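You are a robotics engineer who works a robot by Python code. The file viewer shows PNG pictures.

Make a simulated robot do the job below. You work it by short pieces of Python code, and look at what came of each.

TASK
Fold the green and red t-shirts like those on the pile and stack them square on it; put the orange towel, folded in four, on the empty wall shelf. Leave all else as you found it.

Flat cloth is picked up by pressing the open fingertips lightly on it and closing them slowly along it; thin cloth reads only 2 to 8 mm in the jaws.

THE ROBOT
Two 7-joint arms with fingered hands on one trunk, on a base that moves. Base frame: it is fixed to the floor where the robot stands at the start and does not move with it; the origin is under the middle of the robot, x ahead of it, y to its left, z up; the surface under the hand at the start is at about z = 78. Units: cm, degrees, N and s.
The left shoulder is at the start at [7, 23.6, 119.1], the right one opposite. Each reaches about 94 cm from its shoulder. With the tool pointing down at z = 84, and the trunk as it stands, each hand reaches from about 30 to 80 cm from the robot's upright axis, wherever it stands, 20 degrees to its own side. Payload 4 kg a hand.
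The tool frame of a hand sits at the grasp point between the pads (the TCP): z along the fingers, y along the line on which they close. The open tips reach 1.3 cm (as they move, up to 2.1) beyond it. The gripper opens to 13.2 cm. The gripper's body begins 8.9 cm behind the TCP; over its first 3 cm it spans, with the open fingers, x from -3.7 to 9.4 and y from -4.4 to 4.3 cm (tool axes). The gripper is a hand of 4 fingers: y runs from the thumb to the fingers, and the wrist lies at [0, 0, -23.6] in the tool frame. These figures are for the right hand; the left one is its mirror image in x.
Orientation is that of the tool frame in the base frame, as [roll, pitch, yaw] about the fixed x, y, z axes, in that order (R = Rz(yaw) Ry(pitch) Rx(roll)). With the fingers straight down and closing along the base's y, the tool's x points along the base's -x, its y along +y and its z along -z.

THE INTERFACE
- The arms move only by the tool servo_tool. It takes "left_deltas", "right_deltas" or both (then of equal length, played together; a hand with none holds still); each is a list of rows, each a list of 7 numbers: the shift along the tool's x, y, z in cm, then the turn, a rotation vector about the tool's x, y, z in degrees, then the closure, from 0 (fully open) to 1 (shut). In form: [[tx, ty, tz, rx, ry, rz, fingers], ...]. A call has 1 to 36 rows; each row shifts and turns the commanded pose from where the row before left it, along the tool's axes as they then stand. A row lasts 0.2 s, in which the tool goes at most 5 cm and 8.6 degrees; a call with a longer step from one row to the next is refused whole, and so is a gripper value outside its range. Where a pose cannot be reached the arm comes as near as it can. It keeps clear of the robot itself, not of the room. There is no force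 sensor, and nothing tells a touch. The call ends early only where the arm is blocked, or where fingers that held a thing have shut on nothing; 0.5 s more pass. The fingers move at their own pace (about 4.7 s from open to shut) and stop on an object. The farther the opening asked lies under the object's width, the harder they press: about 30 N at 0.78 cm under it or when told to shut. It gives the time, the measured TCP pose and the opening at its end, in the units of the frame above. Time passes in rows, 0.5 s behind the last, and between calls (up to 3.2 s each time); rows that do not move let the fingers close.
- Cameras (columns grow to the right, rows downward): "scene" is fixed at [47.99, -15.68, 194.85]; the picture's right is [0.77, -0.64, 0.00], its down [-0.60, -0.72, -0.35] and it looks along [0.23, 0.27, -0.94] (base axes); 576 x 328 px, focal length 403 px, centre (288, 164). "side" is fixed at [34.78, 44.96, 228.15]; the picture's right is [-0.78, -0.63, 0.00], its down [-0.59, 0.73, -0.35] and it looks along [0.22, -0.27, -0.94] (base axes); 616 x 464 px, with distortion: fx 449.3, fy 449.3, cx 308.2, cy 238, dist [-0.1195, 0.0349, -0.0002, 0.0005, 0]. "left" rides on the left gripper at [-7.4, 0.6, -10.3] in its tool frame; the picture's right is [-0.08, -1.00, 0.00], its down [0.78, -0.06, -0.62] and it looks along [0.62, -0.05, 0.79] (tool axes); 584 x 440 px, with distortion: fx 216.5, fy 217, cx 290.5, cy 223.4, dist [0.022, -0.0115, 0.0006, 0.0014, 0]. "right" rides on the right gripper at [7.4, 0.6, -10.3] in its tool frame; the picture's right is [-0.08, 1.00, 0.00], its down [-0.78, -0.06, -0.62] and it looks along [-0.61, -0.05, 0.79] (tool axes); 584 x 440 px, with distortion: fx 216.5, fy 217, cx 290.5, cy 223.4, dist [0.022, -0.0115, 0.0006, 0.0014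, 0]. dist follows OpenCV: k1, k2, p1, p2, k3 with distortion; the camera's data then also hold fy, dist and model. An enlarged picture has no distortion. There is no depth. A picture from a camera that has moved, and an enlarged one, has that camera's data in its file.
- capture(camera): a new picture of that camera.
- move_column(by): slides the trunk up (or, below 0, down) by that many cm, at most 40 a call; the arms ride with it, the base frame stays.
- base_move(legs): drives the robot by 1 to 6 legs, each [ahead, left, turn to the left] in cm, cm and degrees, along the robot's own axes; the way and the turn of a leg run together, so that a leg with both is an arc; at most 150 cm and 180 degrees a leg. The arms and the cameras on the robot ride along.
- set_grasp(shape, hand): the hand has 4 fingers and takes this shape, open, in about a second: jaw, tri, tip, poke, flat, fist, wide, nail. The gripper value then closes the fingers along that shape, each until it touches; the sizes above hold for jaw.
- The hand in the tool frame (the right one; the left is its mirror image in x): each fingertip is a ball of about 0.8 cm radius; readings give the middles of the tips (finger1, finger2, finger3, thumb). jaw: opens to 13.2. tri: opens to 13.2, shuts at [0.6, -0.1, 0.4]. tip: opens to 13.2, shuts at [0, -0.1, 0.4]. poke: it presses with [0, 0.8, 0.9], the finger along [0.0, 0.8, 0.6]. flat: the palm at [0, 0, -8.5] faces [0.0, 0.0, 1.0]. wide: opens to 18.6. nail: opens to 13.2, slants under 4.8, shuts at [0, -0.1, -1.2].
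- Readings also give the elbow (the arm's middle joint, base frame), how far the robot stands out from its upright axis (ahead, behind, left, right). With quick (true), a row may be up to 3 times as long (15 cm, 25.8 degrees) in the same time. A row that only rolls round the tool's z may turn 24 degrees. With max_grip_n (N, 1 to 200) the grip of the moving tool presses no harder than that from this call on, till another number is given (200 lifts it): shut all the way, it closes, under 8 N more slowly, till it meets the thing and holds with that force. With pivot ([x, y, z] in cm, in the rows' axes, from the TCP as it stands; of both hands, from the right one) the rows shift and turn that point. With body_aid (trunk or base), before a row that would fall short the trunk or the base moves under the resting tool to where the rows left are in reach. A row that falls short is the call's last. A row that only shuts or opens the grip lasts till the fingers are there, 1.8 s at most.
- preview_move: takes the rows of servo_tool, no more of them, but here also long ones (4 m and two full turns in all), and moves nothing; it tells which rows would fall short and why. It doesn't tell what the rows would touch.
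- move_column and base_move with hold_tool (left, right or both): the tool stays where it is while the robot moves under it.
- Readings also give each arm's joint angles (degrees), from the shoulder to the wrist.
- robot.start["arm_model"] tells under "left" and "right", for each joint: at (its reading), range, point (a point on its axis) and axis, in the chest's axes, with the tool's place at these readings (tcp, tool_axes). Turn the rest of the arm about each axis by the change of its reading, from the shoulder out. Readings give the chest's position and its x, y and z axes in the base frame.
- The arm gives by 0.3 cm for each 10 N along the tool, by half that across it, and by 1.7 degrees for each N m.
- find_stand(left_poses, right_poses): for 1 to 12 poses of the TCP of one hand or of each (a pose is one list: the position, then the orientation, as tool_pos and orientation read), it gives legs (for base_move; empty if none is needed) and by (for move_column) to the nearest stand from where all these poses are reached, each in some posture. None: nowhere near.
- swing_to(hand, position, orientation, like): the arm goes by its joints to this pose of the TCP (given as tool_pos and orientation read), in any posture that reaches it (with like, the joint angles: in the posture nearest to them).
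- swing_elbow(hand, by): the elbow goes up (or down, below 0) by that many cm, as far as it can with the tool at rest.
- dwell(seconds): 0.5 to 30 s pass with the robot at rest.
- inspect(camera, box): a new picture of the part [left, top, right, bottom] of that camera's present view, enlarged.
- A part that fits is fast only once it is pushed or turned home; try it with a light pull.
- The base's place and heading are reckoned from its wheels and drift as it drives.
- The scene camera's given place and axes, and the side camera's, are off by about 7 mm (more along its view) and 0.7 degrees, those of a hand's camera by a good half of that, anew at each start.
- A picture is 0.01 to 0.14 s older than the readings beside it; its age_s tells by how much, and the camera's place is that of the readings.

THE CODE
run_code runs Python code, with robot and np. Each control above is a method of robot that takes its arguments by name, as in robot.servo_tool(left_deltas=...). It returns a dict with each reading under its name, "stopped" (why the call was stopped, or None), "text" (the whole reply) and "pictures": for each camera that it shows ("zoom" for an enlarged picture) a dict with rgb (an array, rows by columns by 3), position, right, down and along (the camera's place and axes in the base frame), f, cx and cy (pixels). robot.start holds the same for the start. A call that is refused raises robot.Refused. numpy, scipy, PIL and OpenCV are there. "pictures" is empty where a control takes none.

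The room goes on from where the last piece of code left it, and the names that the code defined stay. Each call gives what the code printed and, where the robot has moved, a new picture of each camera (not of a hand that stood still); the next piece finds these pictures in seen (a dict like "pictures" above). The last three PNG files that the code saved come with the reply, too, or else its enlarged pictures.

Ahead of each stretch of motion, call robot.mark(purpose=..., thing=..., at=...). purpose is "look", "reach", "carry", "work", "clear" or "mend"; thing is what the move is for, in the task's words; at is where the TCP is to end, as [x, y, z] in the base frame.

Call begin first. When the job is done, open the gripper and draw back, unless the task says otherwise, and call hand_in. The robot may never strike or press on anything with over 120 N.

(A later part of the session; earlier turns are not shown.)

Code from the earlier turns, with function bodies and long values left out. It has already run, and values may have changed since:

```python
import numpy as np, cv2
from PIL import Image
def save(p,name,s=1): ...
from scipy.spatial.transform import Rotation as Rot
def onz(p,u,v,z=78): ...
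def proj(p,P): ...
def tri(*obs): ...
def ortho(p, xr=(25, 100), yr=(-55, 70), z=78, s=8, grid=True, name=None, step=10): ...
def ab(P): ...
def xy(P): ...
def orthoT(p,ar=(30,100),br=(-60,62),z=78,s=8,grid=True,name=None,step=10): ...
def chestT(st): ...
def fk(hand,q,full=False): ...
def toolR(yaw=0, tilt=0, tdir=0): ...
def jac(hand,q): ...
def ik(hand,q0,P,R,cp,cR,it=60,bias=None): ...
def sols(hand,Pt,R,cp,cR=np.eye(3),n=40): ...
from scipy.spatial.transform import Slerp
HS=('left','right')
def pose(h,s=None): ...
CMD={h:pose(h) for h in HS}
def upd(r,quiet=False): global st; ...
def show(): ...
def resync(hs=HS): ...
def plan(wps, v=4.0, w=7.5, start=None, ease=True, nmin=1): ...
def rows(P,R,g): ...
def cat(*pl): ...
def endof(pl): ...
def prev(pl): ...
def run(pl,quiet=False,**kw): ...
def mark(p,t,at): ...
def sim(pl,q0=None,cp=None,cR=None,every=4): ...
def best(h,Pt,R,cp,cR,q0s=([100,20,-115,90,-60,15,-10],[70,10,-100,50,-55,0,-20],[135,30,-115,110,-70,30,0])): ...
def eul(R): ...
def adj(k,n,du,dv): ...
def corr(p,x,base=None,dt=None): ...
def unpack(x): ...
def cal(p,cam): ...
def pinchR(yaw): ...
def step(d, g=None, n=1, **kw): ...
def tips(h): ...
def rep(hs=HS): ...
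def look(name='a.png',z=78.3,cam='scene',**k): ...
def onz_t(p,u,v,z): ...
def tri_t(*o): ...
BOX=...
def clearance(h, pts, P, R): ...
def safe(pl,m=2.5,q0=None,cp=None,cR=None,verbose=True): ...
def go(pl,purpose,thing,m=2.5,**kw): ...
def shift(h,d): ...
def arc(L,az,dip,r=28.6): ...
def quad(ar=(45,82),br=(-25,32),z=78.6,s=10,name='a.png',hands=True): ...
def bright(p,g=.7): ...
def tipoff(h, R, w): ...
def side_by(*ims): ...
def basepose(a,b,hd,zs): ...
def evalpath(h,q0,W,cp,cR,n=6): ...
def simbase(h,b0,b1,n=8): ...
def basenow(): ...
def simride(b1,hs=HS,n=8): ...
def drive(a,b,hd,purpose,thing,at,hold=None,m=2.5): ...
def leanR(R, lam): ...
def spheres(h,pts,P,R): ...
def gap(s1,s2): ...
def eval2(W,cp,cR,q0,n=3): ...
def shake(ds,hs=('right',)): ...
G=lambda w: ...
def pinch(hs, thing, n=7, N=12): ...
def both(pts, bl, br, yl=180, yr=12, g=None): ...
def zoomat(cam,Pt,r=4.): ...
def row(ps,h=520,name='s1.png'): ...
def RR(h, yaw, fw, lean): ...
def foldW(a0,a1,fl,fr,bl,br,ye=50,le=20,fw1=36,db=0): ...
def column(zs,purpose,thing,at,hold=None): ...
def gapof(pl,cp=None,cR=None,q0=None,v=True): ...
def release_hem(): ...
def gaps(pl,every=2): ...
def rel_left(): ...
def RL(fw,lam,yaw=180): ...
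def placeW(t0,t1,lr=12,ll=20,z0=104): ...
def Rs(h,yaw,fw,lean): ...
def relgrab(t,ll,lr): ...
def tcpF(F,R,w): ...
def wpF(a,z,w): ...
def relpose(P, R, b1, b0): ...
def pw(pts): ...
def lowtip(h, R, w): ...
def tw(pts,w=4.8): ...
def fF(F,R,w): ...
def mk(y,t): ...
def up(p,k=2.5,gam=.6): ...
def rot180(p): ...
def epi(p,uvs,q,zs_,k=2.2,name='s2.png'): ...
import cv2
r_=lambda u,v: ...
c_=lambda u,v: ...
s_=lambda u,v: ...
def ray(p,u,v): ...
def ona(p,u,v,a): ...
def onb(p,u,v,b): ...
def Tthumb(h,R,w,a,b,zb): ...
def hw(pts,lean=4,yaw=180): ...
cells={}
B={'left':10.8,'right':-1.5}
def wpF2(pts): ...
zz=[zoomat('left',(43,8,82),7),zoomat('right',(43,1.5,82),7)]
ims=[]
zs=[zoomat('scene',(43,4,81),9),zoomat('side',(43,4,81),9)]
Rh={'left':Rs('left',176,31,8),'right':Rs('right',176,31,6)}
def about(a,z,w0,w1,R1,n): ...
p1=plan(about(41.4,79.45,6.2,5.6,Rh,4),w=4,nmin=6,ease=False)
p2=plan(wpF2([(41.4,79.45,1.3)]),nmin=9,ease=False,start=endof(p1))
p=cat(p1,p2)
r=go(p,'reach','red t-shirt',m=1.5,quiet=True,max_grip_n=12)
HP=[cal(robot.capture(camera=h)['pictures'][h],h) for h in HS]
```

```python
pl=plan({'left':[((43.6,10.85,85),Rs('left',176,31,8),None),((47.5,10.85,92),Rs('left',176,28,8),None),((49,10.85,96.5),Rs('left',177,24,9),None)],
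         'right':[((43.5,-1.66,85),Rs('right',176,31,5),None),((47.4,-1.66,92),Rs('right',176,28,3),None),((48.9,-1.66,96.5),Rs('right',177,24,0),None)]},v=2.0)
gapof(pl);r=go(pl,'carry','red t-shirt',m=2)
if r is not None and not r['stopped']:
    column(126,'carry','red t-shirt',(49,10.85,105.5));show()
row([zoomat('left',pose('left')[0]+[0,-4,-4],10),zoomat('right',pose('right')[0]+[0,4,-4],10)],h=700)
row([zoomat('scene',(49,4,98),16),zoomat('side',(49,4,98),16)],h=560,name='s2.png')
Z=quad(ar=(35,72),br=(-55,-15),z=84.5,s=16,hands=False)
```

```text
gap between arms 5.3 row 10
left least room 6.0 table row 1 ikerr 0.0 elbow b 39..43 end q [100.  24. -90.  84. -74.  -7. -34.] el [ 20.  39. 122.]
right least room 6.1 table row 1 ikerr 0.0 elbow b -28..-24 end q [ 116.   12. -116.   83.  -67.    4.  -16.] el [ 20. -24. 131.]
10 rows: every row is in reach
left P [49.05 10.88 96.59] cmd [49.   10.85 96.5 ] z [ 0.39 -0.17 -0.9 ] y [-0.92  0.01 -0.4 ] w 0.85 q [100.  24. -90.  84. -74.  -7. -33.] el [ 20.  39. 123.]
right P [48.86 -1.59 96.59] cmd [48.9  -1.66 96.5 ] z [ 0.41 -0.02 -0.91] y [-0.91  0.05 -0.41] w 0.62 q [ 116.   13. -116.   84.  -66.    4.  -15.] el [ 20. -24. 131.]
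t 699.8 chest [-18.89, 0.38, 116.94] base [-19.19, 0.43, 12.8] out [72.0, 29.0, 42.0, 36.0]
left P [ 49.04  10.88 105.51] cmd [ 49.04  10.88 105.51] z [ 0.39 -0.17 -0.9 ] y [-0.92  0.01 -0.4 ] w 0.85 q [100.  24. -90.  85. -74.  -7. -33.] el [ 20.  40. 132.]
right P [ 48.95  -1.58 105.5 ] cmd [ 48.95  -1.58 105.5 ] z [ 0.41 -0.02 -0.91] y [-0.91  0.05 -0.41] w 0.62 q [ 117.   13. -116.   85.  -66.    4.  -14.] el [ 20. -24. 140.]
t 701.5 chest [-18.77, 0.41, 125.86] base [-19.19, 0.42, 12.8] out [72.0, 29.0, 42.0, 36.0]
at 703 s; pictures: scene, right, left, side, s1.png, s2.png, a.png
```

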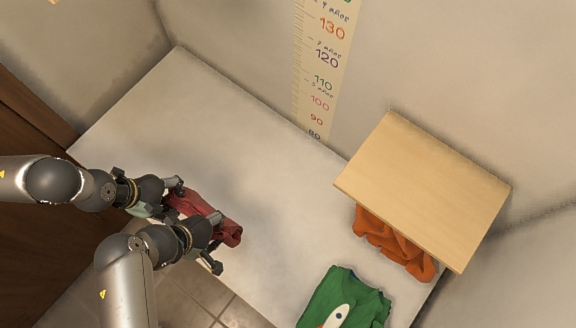

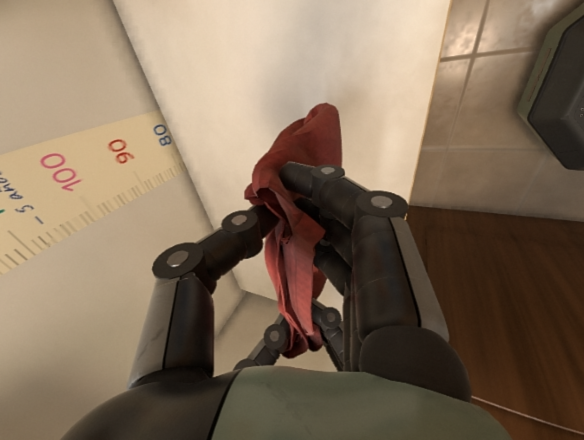

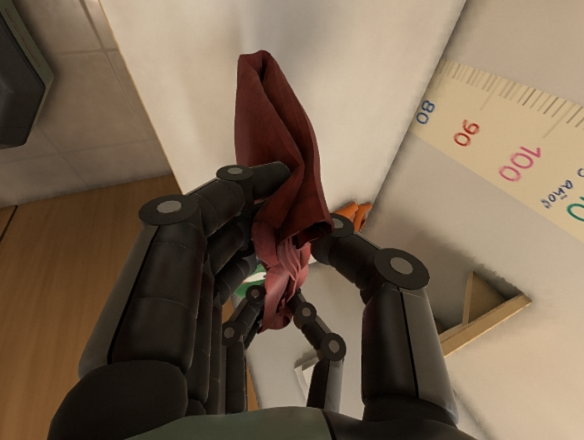

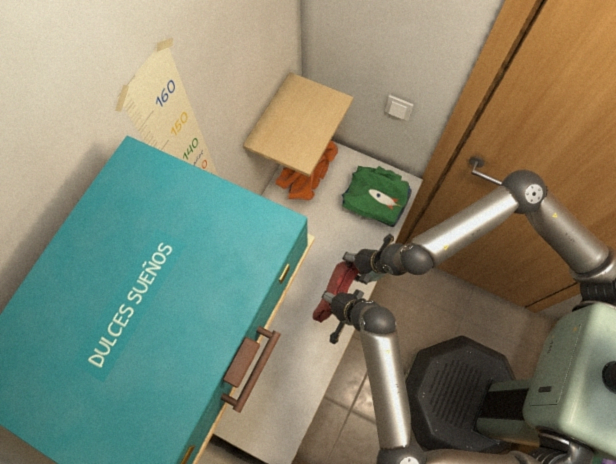

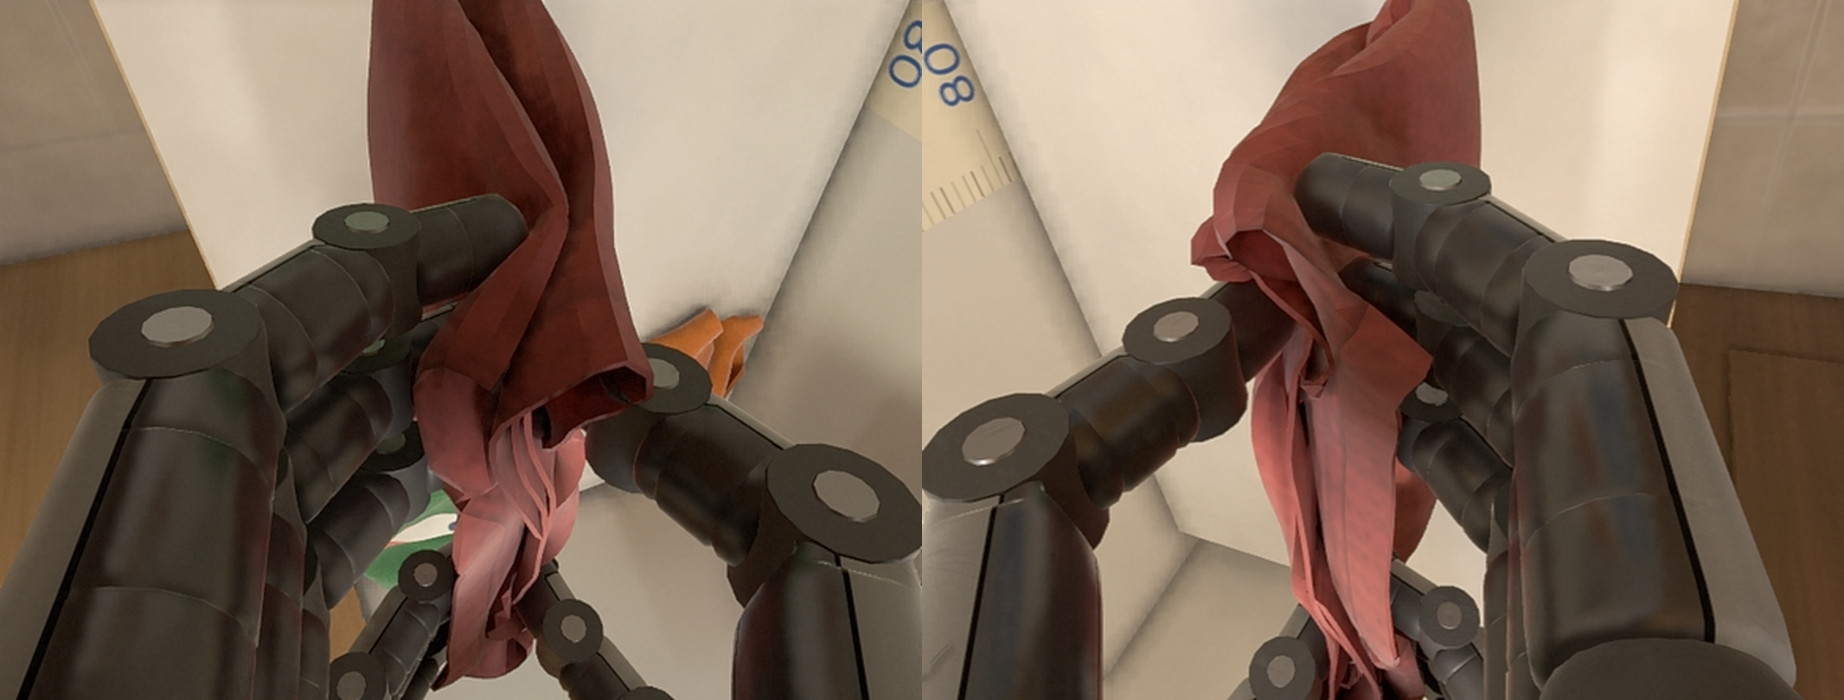

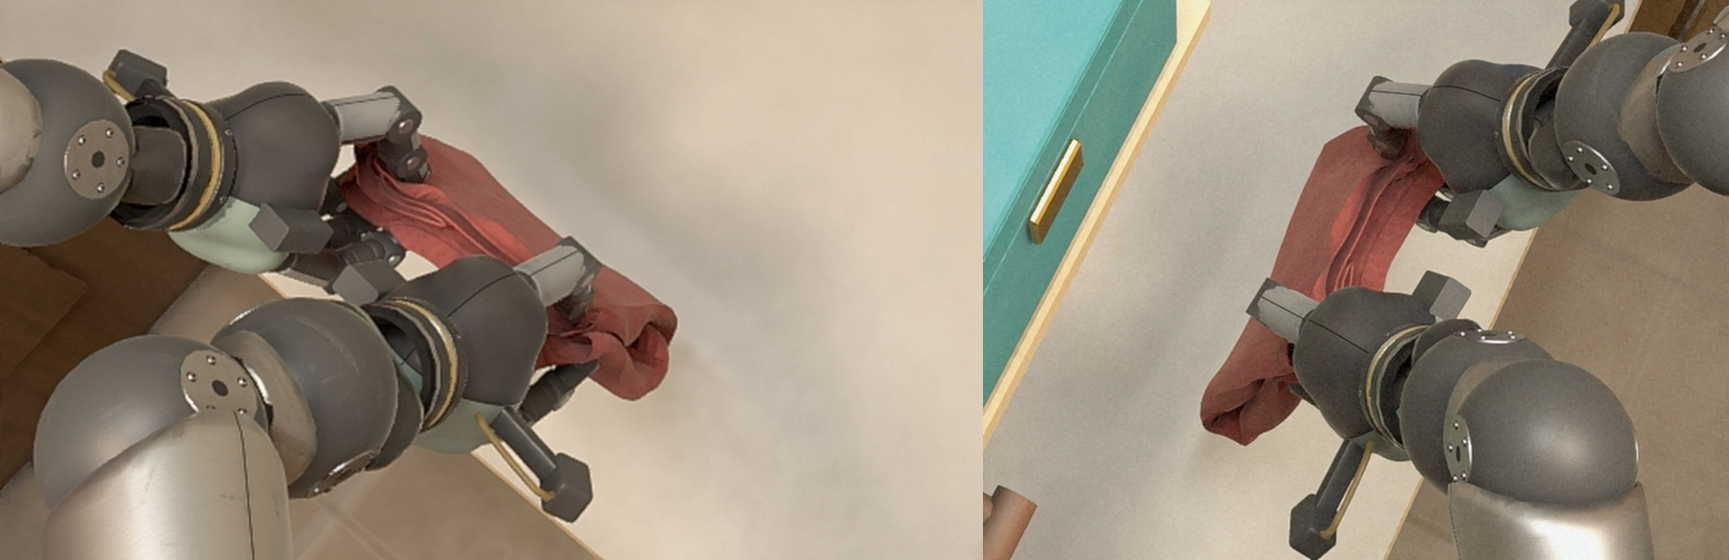

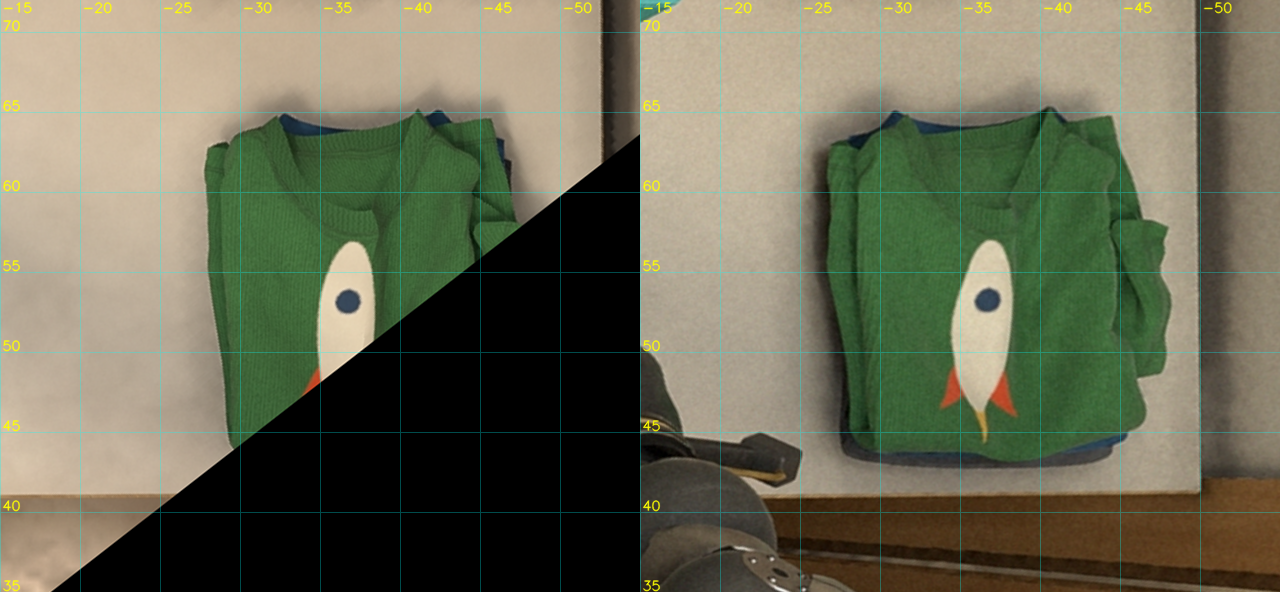

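```python
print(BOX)
BP={'left':-30.2,'right':-42.65};LAM={'left':23,'right':15}
b0=basenow()
for b1 in ((2,9,-30),(0,9,-30),(-2,10,-30)):
    E={h:relpose((44,BP[h]+2.5,105.5),RL(8,LAM[h]),b1,b0) for h in HS}
    pl=plan({h:[(E[h][0],E[h][1],None)] for h in HS},v=2.5,w=5)
    q=sim(pl,every=0);cp,cR=basepose(*b1,125.9)
    W={h:[((44,BP[h]+2.5,105.5),RL(8,LAM[h])),((43,BP[h],102),RL(2,LAM[h])),((51,BP[h],99),RL(-6,LAM[h])),((56,BP[h],94),RL(-2,LAM[h])),((59,BP[h],88),RL(4,LAM[h])),((61,BP[h],88),RL(8,LAM[h]))] for h in HS}
    o=eval2(W,cp,cR,q);print(b1,E['left'][0].round(0),E['right'][0].round(0),o[0],round(o[1],2),round(o[2],1),'\n   ',evalpath('right',q['right'],W['right'],cp,cR)[4:],q['right'].round(0),o[3]['right'].round(0),o[3]['left'].round(0))
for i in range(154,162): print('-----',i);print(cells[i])
```

```text
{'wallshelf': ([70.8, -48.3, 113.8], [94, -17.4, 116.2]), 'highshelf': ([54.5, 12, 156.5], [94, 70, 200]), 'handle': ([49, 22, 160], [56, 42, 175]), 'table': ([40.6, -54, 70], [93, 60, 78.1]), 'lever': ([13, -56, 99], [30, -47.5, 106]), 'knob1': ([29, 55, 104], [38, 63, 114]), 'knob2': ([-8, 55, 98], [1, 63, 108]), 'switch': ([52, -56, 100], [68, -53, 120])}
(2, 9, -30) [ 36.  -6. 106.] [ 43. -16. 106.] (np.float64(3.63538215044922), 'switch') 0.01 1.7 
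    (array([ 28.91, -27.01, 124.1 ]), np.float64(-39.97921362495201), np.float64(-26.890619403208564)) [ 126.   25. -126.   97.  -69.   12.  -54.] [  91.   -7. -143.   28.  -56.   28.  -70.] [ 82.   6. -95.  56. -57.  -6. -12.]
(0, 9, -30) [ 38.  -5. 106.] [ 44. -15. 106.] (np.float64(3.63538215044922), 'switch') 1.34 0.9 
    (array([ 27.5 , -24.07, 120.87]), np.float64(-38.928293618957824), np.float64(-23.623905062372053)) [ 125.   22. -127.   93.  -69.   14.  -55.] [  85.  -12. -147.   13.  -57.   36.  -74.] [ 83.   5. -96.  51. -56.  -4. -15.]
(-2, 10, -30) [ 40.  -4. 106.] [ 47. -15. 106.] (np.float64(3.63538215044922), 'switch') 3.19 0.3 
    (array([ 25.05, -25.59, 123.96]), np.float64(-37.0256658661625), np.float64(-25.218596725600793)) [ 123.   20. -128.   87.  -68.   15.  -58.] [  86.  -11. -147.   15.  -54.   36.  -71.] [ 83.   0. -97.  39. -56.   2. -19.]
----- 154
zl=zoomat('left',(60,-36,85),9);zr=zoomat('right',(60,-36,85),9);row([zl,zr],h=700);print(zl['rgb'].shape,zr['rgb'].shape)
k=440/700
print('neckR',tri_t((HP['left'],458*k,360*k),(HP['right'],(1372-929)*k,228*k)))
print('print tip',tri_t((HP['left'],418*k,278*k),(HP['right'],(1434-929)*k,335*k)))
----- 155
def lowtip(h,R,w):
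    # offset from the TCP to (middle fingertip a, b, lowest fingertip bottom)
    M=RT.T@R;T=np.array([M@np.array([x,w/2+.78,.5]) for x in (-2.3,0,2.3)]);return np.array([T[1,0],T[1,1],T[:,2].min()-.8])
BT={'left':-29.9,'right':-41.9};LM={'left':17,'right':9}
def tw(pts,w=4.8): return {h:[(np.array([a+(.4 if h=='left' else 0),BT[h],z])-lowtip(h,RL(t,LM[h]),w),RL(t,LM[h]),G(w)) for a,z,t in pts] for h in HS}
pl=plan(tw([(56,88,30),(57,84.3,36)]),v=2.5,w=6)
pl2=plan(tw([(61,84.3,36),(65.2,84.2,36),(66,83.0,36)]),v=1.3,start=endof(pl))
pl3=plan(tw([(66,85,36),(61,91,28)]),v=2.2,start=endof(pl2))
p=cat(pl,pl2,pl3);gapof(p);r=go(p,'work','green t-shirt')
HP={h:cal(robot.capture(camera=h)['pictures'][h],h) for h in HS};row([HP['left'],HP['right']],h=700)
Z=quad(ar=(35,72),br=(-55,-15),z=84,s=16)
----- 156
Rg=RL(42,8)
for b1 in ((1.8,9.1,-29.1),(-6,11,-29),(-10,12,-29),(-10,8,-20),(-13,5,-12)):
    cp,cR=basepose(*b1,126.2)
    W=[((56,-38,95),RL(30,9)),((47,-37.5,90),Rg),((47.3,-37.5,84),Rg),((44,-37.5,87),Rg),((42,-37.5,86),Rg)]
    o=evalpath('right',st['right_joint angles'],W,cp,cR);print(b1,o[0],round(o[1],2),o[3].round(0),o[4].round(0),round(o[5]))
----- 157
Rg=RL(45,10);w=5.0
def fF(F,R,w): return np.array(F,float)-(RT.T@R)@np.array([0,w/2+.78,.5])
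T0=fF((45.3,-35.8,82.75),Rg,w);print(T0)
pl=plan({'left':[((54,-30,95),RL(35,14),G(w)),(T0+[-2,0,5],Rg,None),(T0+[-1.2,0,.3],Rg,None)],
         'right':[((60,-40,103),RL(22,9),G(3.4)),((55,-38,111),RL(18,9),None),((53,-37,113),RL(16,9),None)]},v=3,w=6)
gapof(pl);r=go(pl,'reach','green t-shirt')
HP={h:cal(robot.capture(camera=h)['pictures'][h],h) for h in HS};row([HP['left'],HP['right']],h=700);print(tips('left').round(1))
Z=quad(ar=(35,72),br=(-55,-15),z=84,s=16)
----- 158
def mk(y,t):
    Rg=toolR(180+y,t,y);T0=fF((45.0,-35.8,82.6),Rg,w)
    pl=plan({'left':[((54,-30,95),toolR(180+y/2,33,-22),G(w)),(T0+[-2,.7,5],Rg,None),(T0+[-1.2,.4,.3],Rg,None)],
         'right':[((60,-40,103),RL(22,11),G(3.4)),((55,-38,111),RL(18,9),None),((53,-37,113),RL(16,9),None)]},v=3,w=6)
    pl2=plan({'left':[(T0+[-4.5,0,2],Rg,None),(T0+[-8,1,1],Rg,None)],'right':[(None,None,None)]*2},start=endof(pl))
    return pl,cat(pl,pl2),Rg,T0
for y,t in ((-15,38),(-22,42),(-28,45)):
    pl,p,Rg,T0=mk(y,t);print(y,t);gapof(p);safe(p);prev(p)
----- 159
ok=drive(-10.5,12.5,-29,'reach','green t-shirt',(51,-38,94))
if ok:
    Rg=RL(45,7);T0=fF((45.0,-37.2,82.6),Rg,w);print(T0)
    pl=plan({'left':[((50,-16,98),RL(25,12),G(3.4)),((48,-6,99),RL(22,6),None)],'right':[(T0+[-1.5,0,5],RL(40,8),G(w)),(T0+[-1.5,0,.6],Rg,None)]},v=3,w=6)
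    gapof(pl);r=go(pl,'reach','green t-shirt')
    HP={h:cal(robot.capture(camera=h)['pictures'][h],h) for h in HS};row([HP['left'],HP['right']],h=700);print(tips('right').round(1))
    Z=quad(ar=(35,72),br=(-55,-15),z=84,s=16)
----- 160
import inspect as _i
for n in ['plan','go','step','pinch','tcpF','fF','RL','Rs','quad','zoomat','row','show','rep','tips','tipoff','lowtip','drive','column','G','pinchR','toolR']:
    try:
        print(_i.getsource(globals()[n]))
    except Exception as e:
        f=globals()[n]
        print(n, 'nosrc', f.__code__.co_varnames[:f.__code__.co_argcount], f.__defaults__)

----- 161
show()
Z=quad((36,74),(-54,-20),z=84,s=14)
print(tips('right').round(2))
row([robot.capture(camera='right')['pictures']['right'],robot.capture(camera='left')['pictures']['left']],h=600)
at 703 s; pictures: none, as the robot has not moved
```

```python
b1=(2.8,9,-30)
E={h:relpose((44,BP[h]+2.5,105.5),RL(8,LAM[h]),b1,b0) for h in HS}
pl=plan({h:[(E[h][0],E[h][1],None)] for h in HS},v=2.5,w=5)
d0=np.linalg.norm(pl['left'][0]-pl['right'][0],axis=1);print(d0.round(1))
gapof(pl);r=go(pl,'carry','red t-shirt')
if r is not None and not r['stopped']:
    drive(*b1,'carry','red t-shirt',(44,-27.7,105.5));show()
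    HP={h:cal(robot.capture(camera=h)['pictures'][h],h) for h in HS}
    save(np.hstack([orthoT(HP[h],(35,72),(-56,-18),z=84.5,s=18,step=5) for h in HS]),'a.png')
    row([HP['left'],HP['right']],h=700)
    row([zoomat('scene',(50,-34,92),16),zoomat('side',(50,-34,92),16)],h=560,name='s2.png')
```

```text
[12.5 12.4 12.2 12.1 12.  12.  12.  12.1 12.2 12.4 12.4]
gap between arms 4.4 row 8
left least room 17.6 leftwall row 1 ikerr 0.0 elbow b 30..39 end q [ 96.   8. -82.  96. -82. -11.  27.] el [ 23.  30. 130.]
right least room 16.8 rightwall row 10 ikerr 0.0 elbow b -32..-24 end q [ 126.   27. -126.   99.  -70.   12.  -53.] el [ 16. -32. 143.]
10 rows: every row is in reach
left P [ 35.42  -6.16 105.47] cmd [ 35.51  -5.97 105.5 ] z [ 0.32 -0.26 -0.91] y [-0.84 -0.53 -0.14] w 0.78 q [106.   8. -93.  98. -71.  -4.  31.] el [ 21.  30. 135.]
right P [ 41.82 -16.77 105.61] cmd [ 41.9  -16.65 105.5 ] z [ 0.25 -0.15 -0.96] y [-0.84 -0.52 -0.14] w 0.46 q [ 126.   27. -126.  100.  -70.   11.  -53.] el [ 15. -33. 143.]
t 705.0 chest [-18.84, 0.27, 125.93] base [-19.19, 0.42, 12.8] out [65.0, 29.0, 31.0, 45.0]
left riding: room 16.5 highshelf tcp [ 43.9 -27.5 105.8]
right riding: room 7.9 rightwall tcp [ 44.  -39.9 106. ]
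base [  2.45   9.09 -30.8  125.94]
left P [ 43.74 -28.18 105.38] cmd [ 43.74 -28.18 105.38] z [ 0.14 -0.39 -0.91] y [-0.99 -0.02 -0.14] w 0.78 q [106.   8. -93.  98. -71.  -4.  31.] el [ 50.  10. 135.]
right P [ 43.74 -40.59 105.54] cmd [ 43.74 -40.59 105.54] z [ 0.13 -0.26 -0.96] y [-0.99 -0.01 -0.13] w 0.51 q [ 126.   27. -126.  100.  -70.   11.  -53.] el [ 13. -40. 143.]
t 707.4 chest [1.09, 8.82, 125.94] base [0.52, 9.4, -18.9] out [65.0, 29.0, 31.0, 45.0]
at 710 s; pictures: scene, right, left, side, a.png, s1.png, s2.png
```

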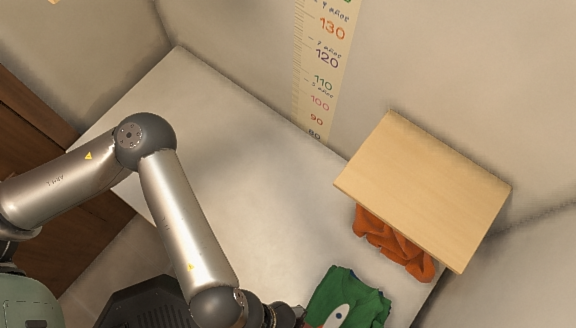

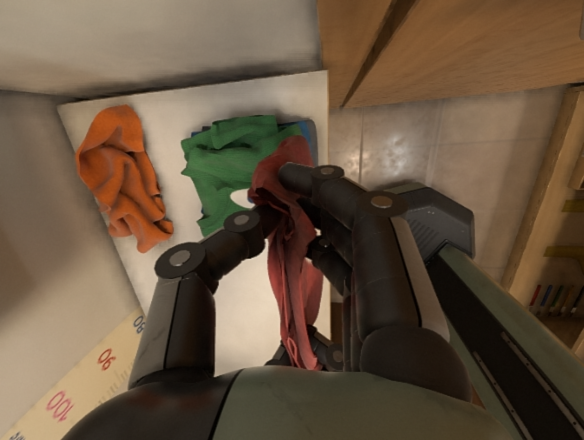

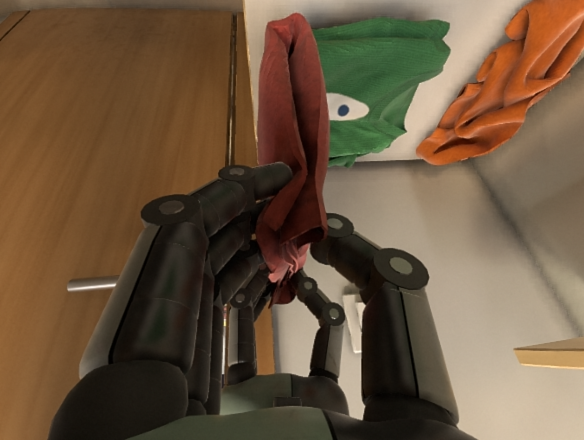

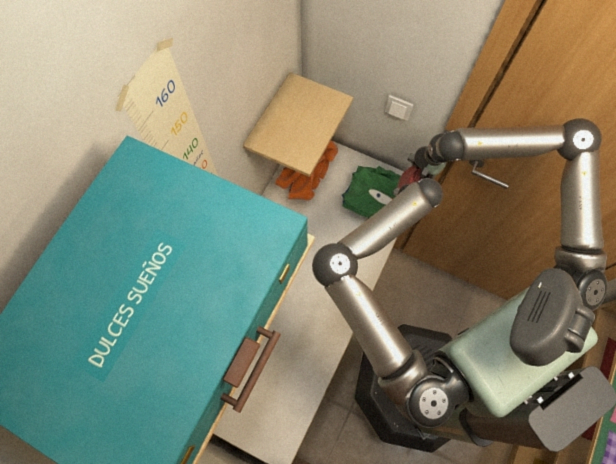

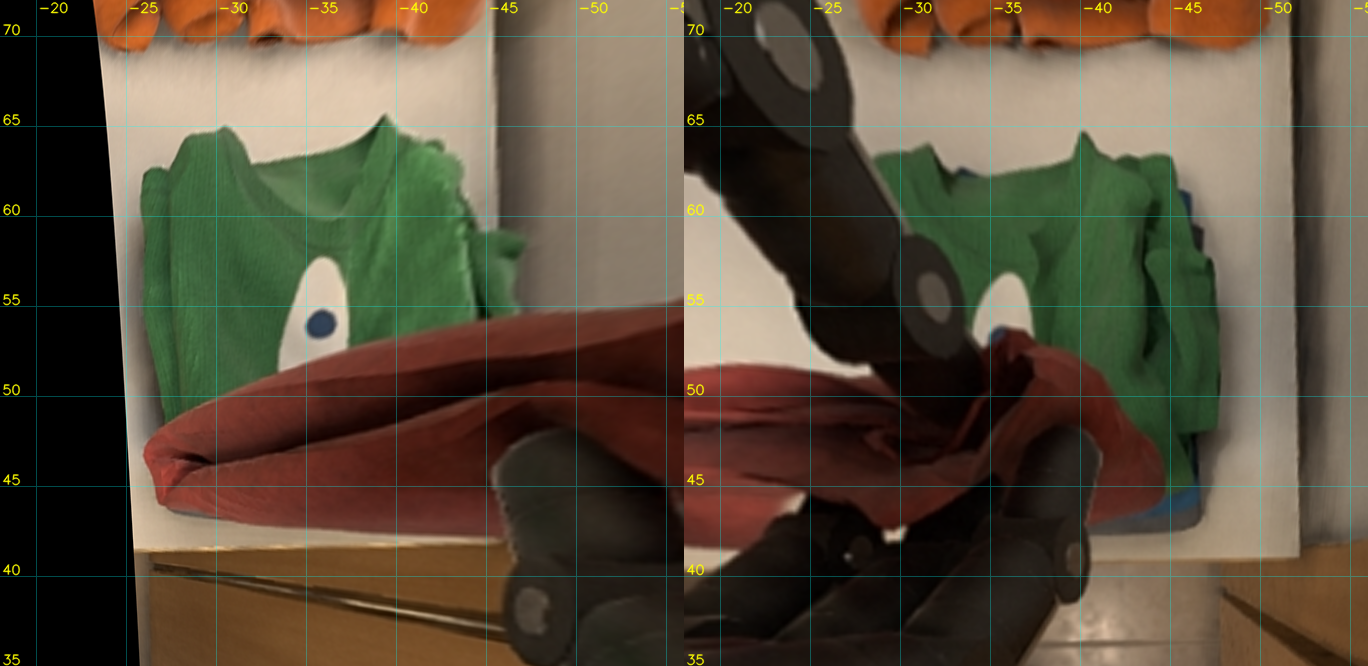

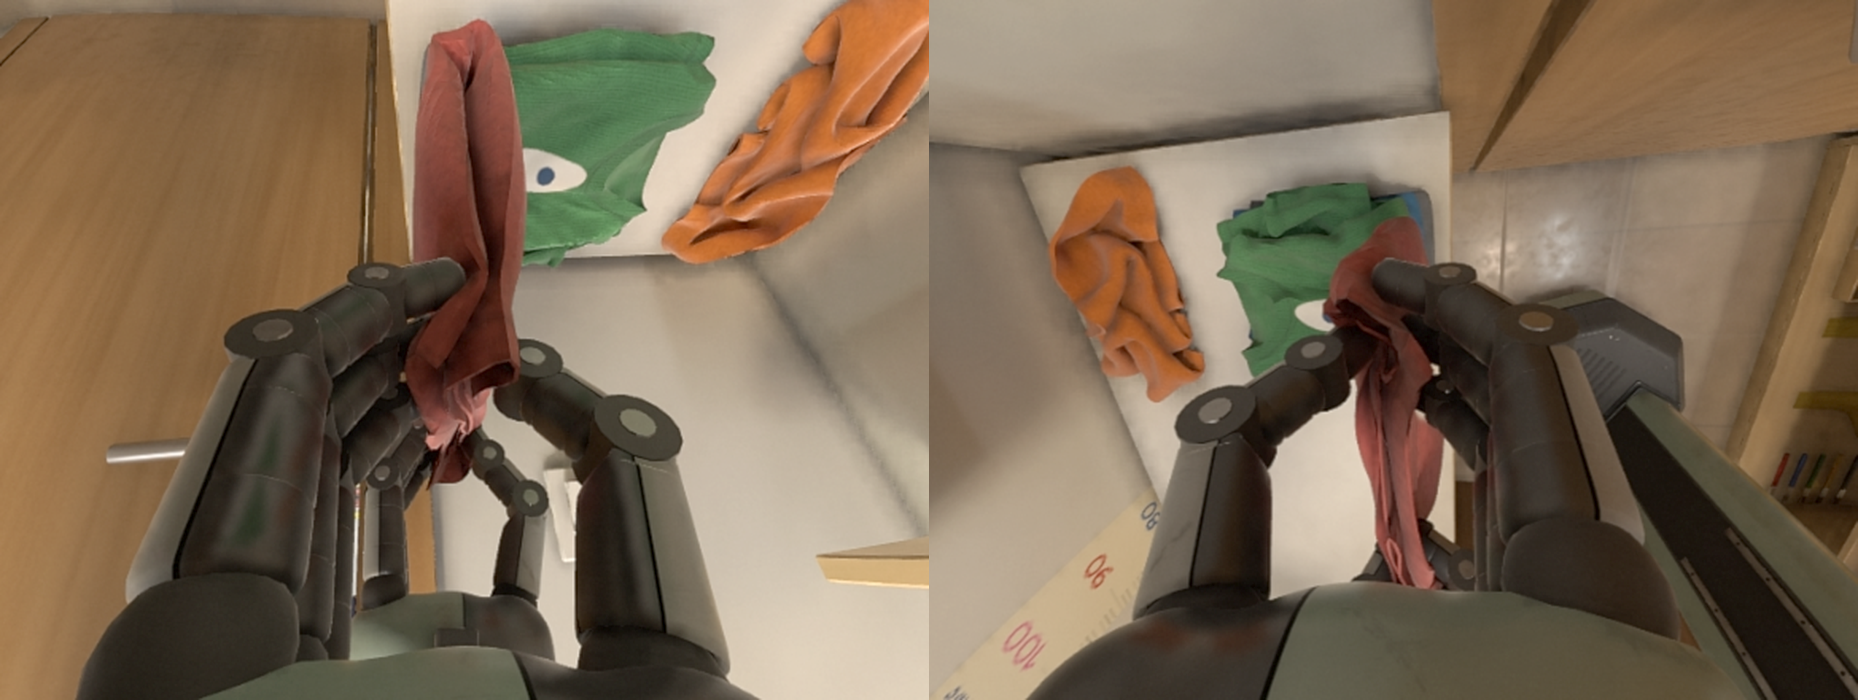

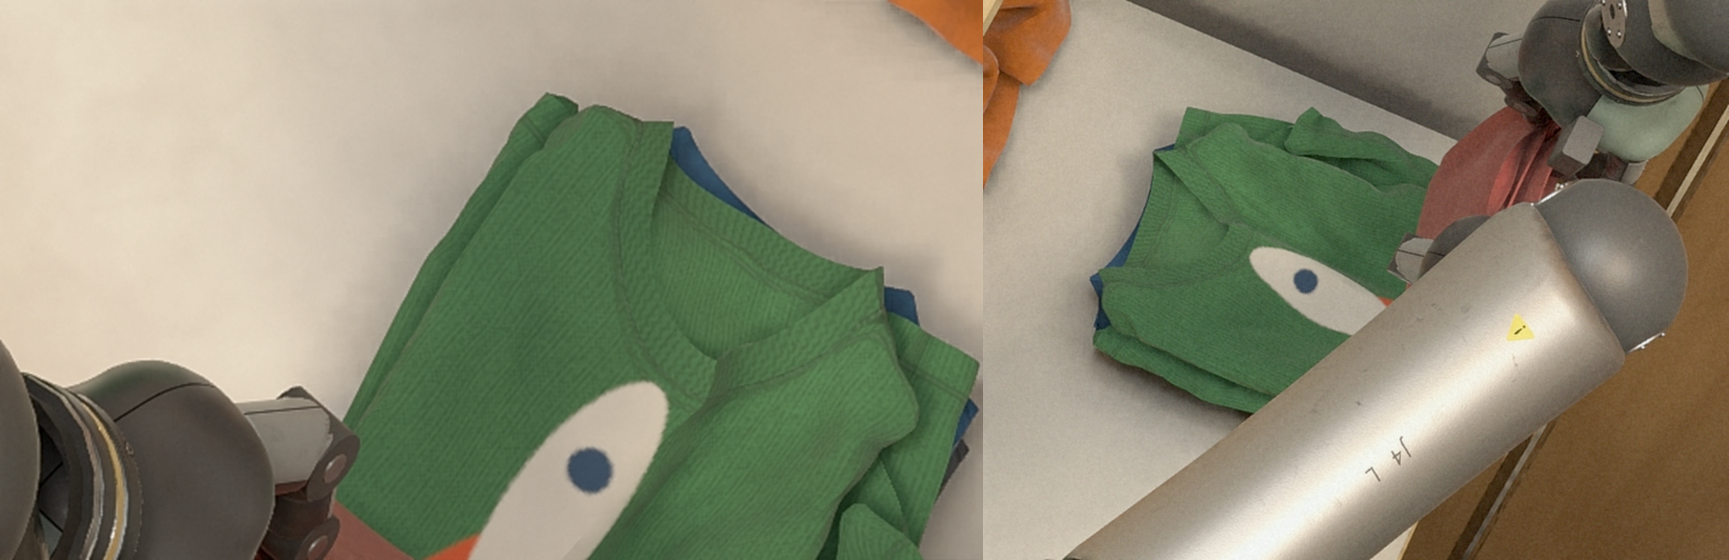

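```python
BP={'left':-29.9,'right':-42.3};LAM={'left':23,'right':15}
pl=plan(pw([(41.3,103.8,3),(41.5,101.3,0),(47.5,100.4,-5),(52.8,97.4,-6)]),v=1.4,w=4)
pl2=plan(pw([(57,92.5,-2),(59.5,88.4,4)]),v=1.5,w=4,start=endof(pl))
p=cat(pl,pl2);gapof(p);safe(p);prev(p)
r=go(pl,'carry','red t-shirt')
HP={h:cal(robot.capture(camera=h)['pictures'][h],h) for h in HS};row([HP['left'],HP['right']],h=700)
Z=quad(ar=(35,72),br=(-55,-15),z=85.5,s=16)
```

```text
gap between arms 1.5 row 19
left least room 7.5 wallshelf row 20 ikerr 0.0 elbow b 9..11 end q [  89.    8. -107.   62.  -51.    4.   -2.] el [ 51.   9. 124.]
right least room 4.0 switch row 23 ikerr 0.0 elbow b -41..-26 end q [  92.   -8. -143.   30.  -60.   30.  -71.] el [ 29. -27. 125.]
23 rows: every row is in reach
left least room 10.4 wallshelf row 14 ikerr 0.0 elbow b 9..11 end q [ 95.  11. -99.  72. -60.  12.   6.] el [ 52.  10. 129.]
right least room 4.0 switch row 14 ikerr 0.0 elbow b -41..-30 end q [ 106.   -3. -140.   47.  -74.   33.  -74.] el [ 28. -30. 133.]
14 rows: every row is in reach
left P [ 53.17 -29.8   97.44] cmd [ 53.2 -29.9  97.4] z [-0.1  -0.39 -0.92] y [-0.99  0.02  0.1 ] w 0.78 q [ 95.  11. -98.  72. -61.  11.   6.] el [ 52.  11. 129.]
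right P [ 52.7  -42.21  97.46] cmd [ 52.8 -42.3  97.4] z [-0.1  -0.26 -0.96] y [-0.99  0.01  0.1 ] w 0.46 q [ 107.   -1. -137.   50.  -74.   30.  -74.] el [ 27. -30. 134.]
t 717.1 chest [1.11, 8.89, 125.94] base [0.53, 9.4, -18.9] out [74.0, 29.0, 34.0, 30.0]
at 719 s; pictures: scene, right, left, side, s1.png, a.png
```

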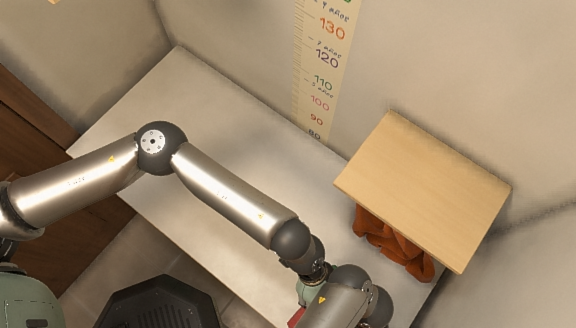

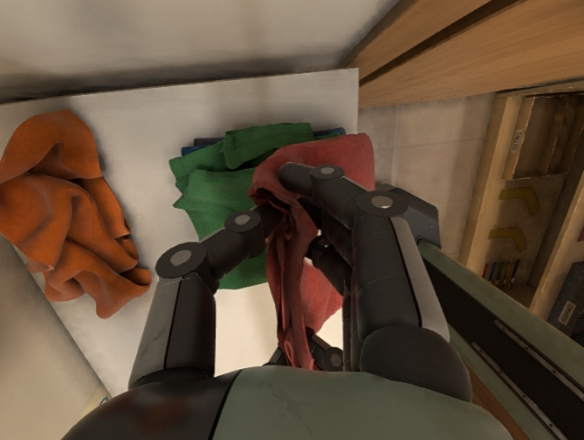

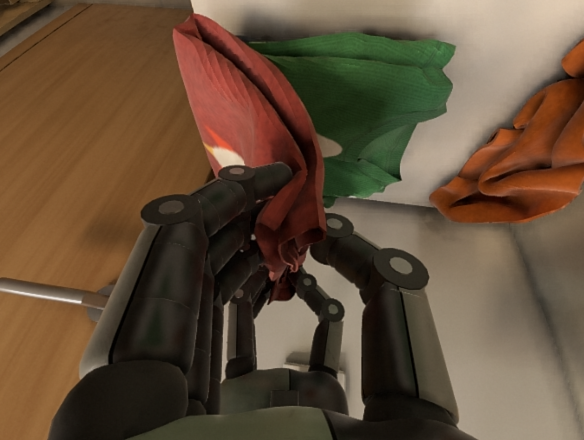

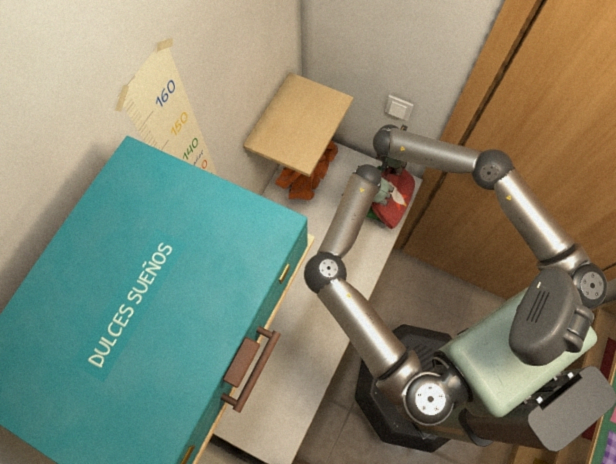

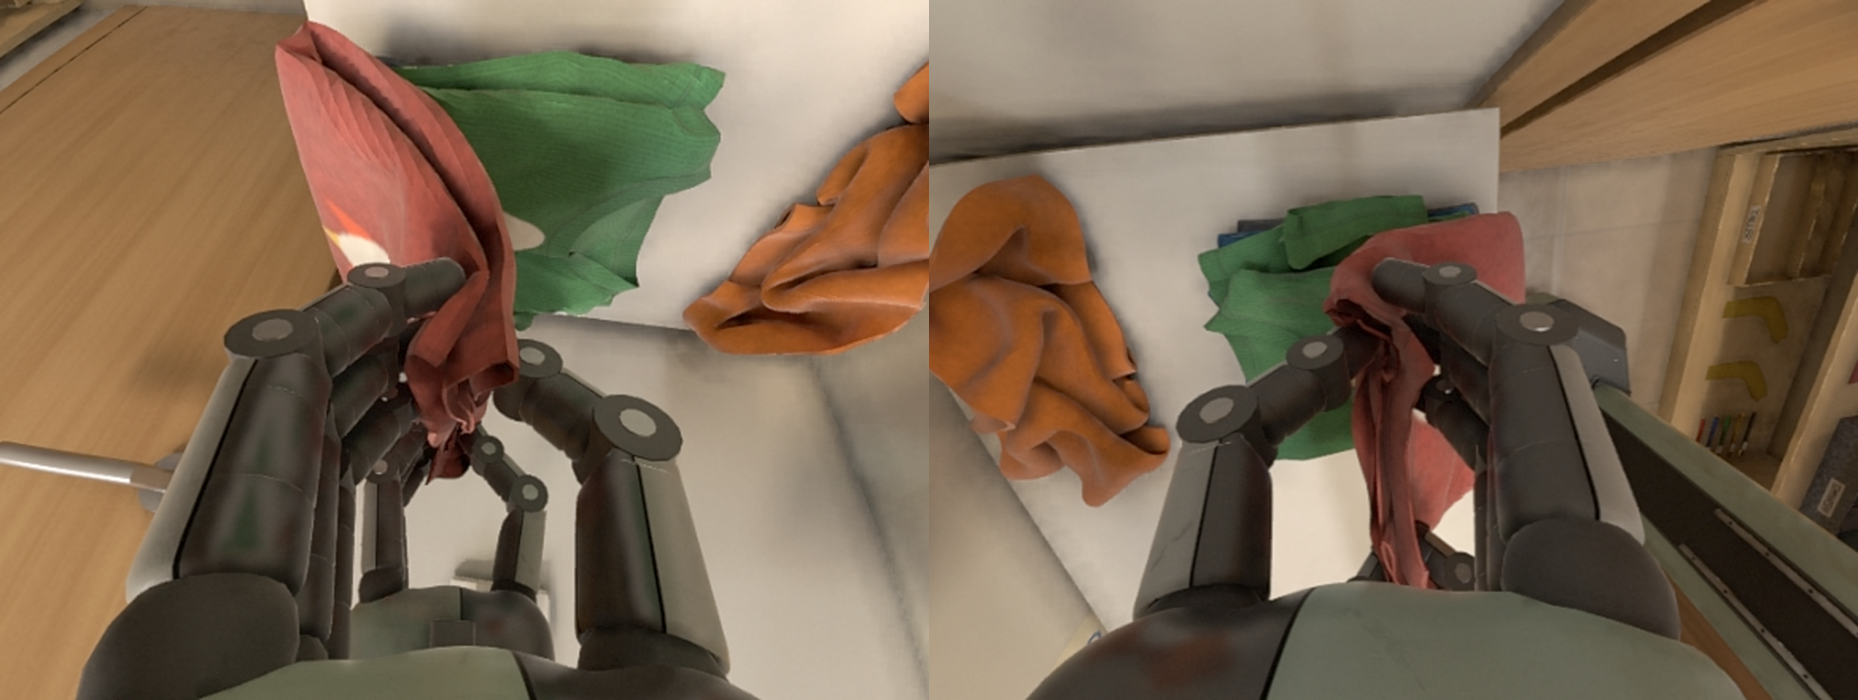

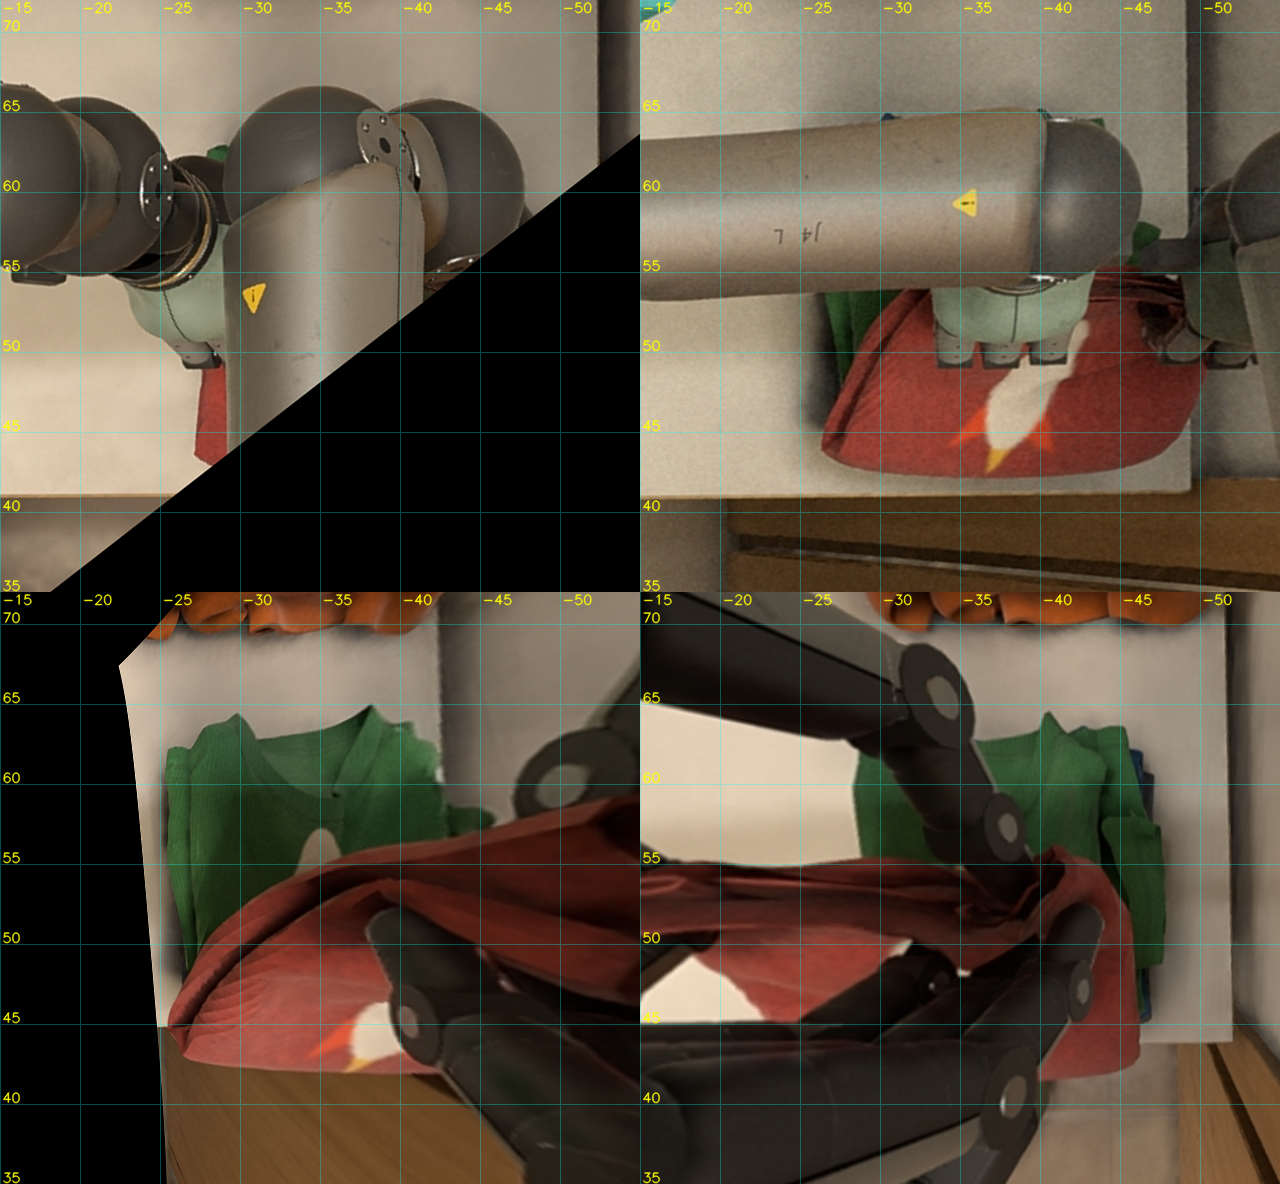

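```python
BP={'left':-30.2,'right':-42.6};LAM={'left':25,'right':14}
pl=plan(pw([(57.4,92.6,-2),(60.0,87.9,5)]),v=1.4,w=4)
gapof(pl);r=go(pl,'carry','red t-shirt')
HP={h:cal(robot.capture(camera=h)['pictures'][h],h) for h in HS};row([HP['left'],HP['right']],h=700)
Z=quad(ar=(35,72),br=(-55,-15),z=86,s=16)
```

```text
gap between arms 2.2 row 1
left least room 7.2 wallshelf row 6 ikerr 0.0 elbow b 10..10 end q [  87.    9. -105.   63.  -49.    1.   -3.] el [ 52.  10. 123.]
right least room 3.5 switch row 10 ikerr 0.1 elbow b -29..-25 end q [  88.  -10. -140.   19.  -63.   30.  -79.] el [ 30. -26. 122.]
10 rows: every row is in reach
left P [ 60.34 -30.12  88.02] cmd [ 60.4 -30.2  87.9] z [ 0.08 -0.42 -0.9 ] y [-1.   -0.02 -0.08] w 0.78 q [  88.    9. -106.   64.  -49.    2.   -2.] el [ 52.  10. 124.]
right P [ 60.08 -42.57  87.93] cmd [ 60.  -42.6  87.9] z [ 0.09 -0.24 -0.97] y [-1.   -0.01 -0.08] w 0.41 q [  90.   -7. -137.   25.  -63.   26.  -78.] el [ 29. -27. 124.]
t 722.0 chest [1.1, 8.89, 125.9] base [0.53, 9.4, -18.9] out [80.0, 29.0, 34.0, 30.0]
at 724 s; pictures: scene, right, left, side, s1.png, a.png
```

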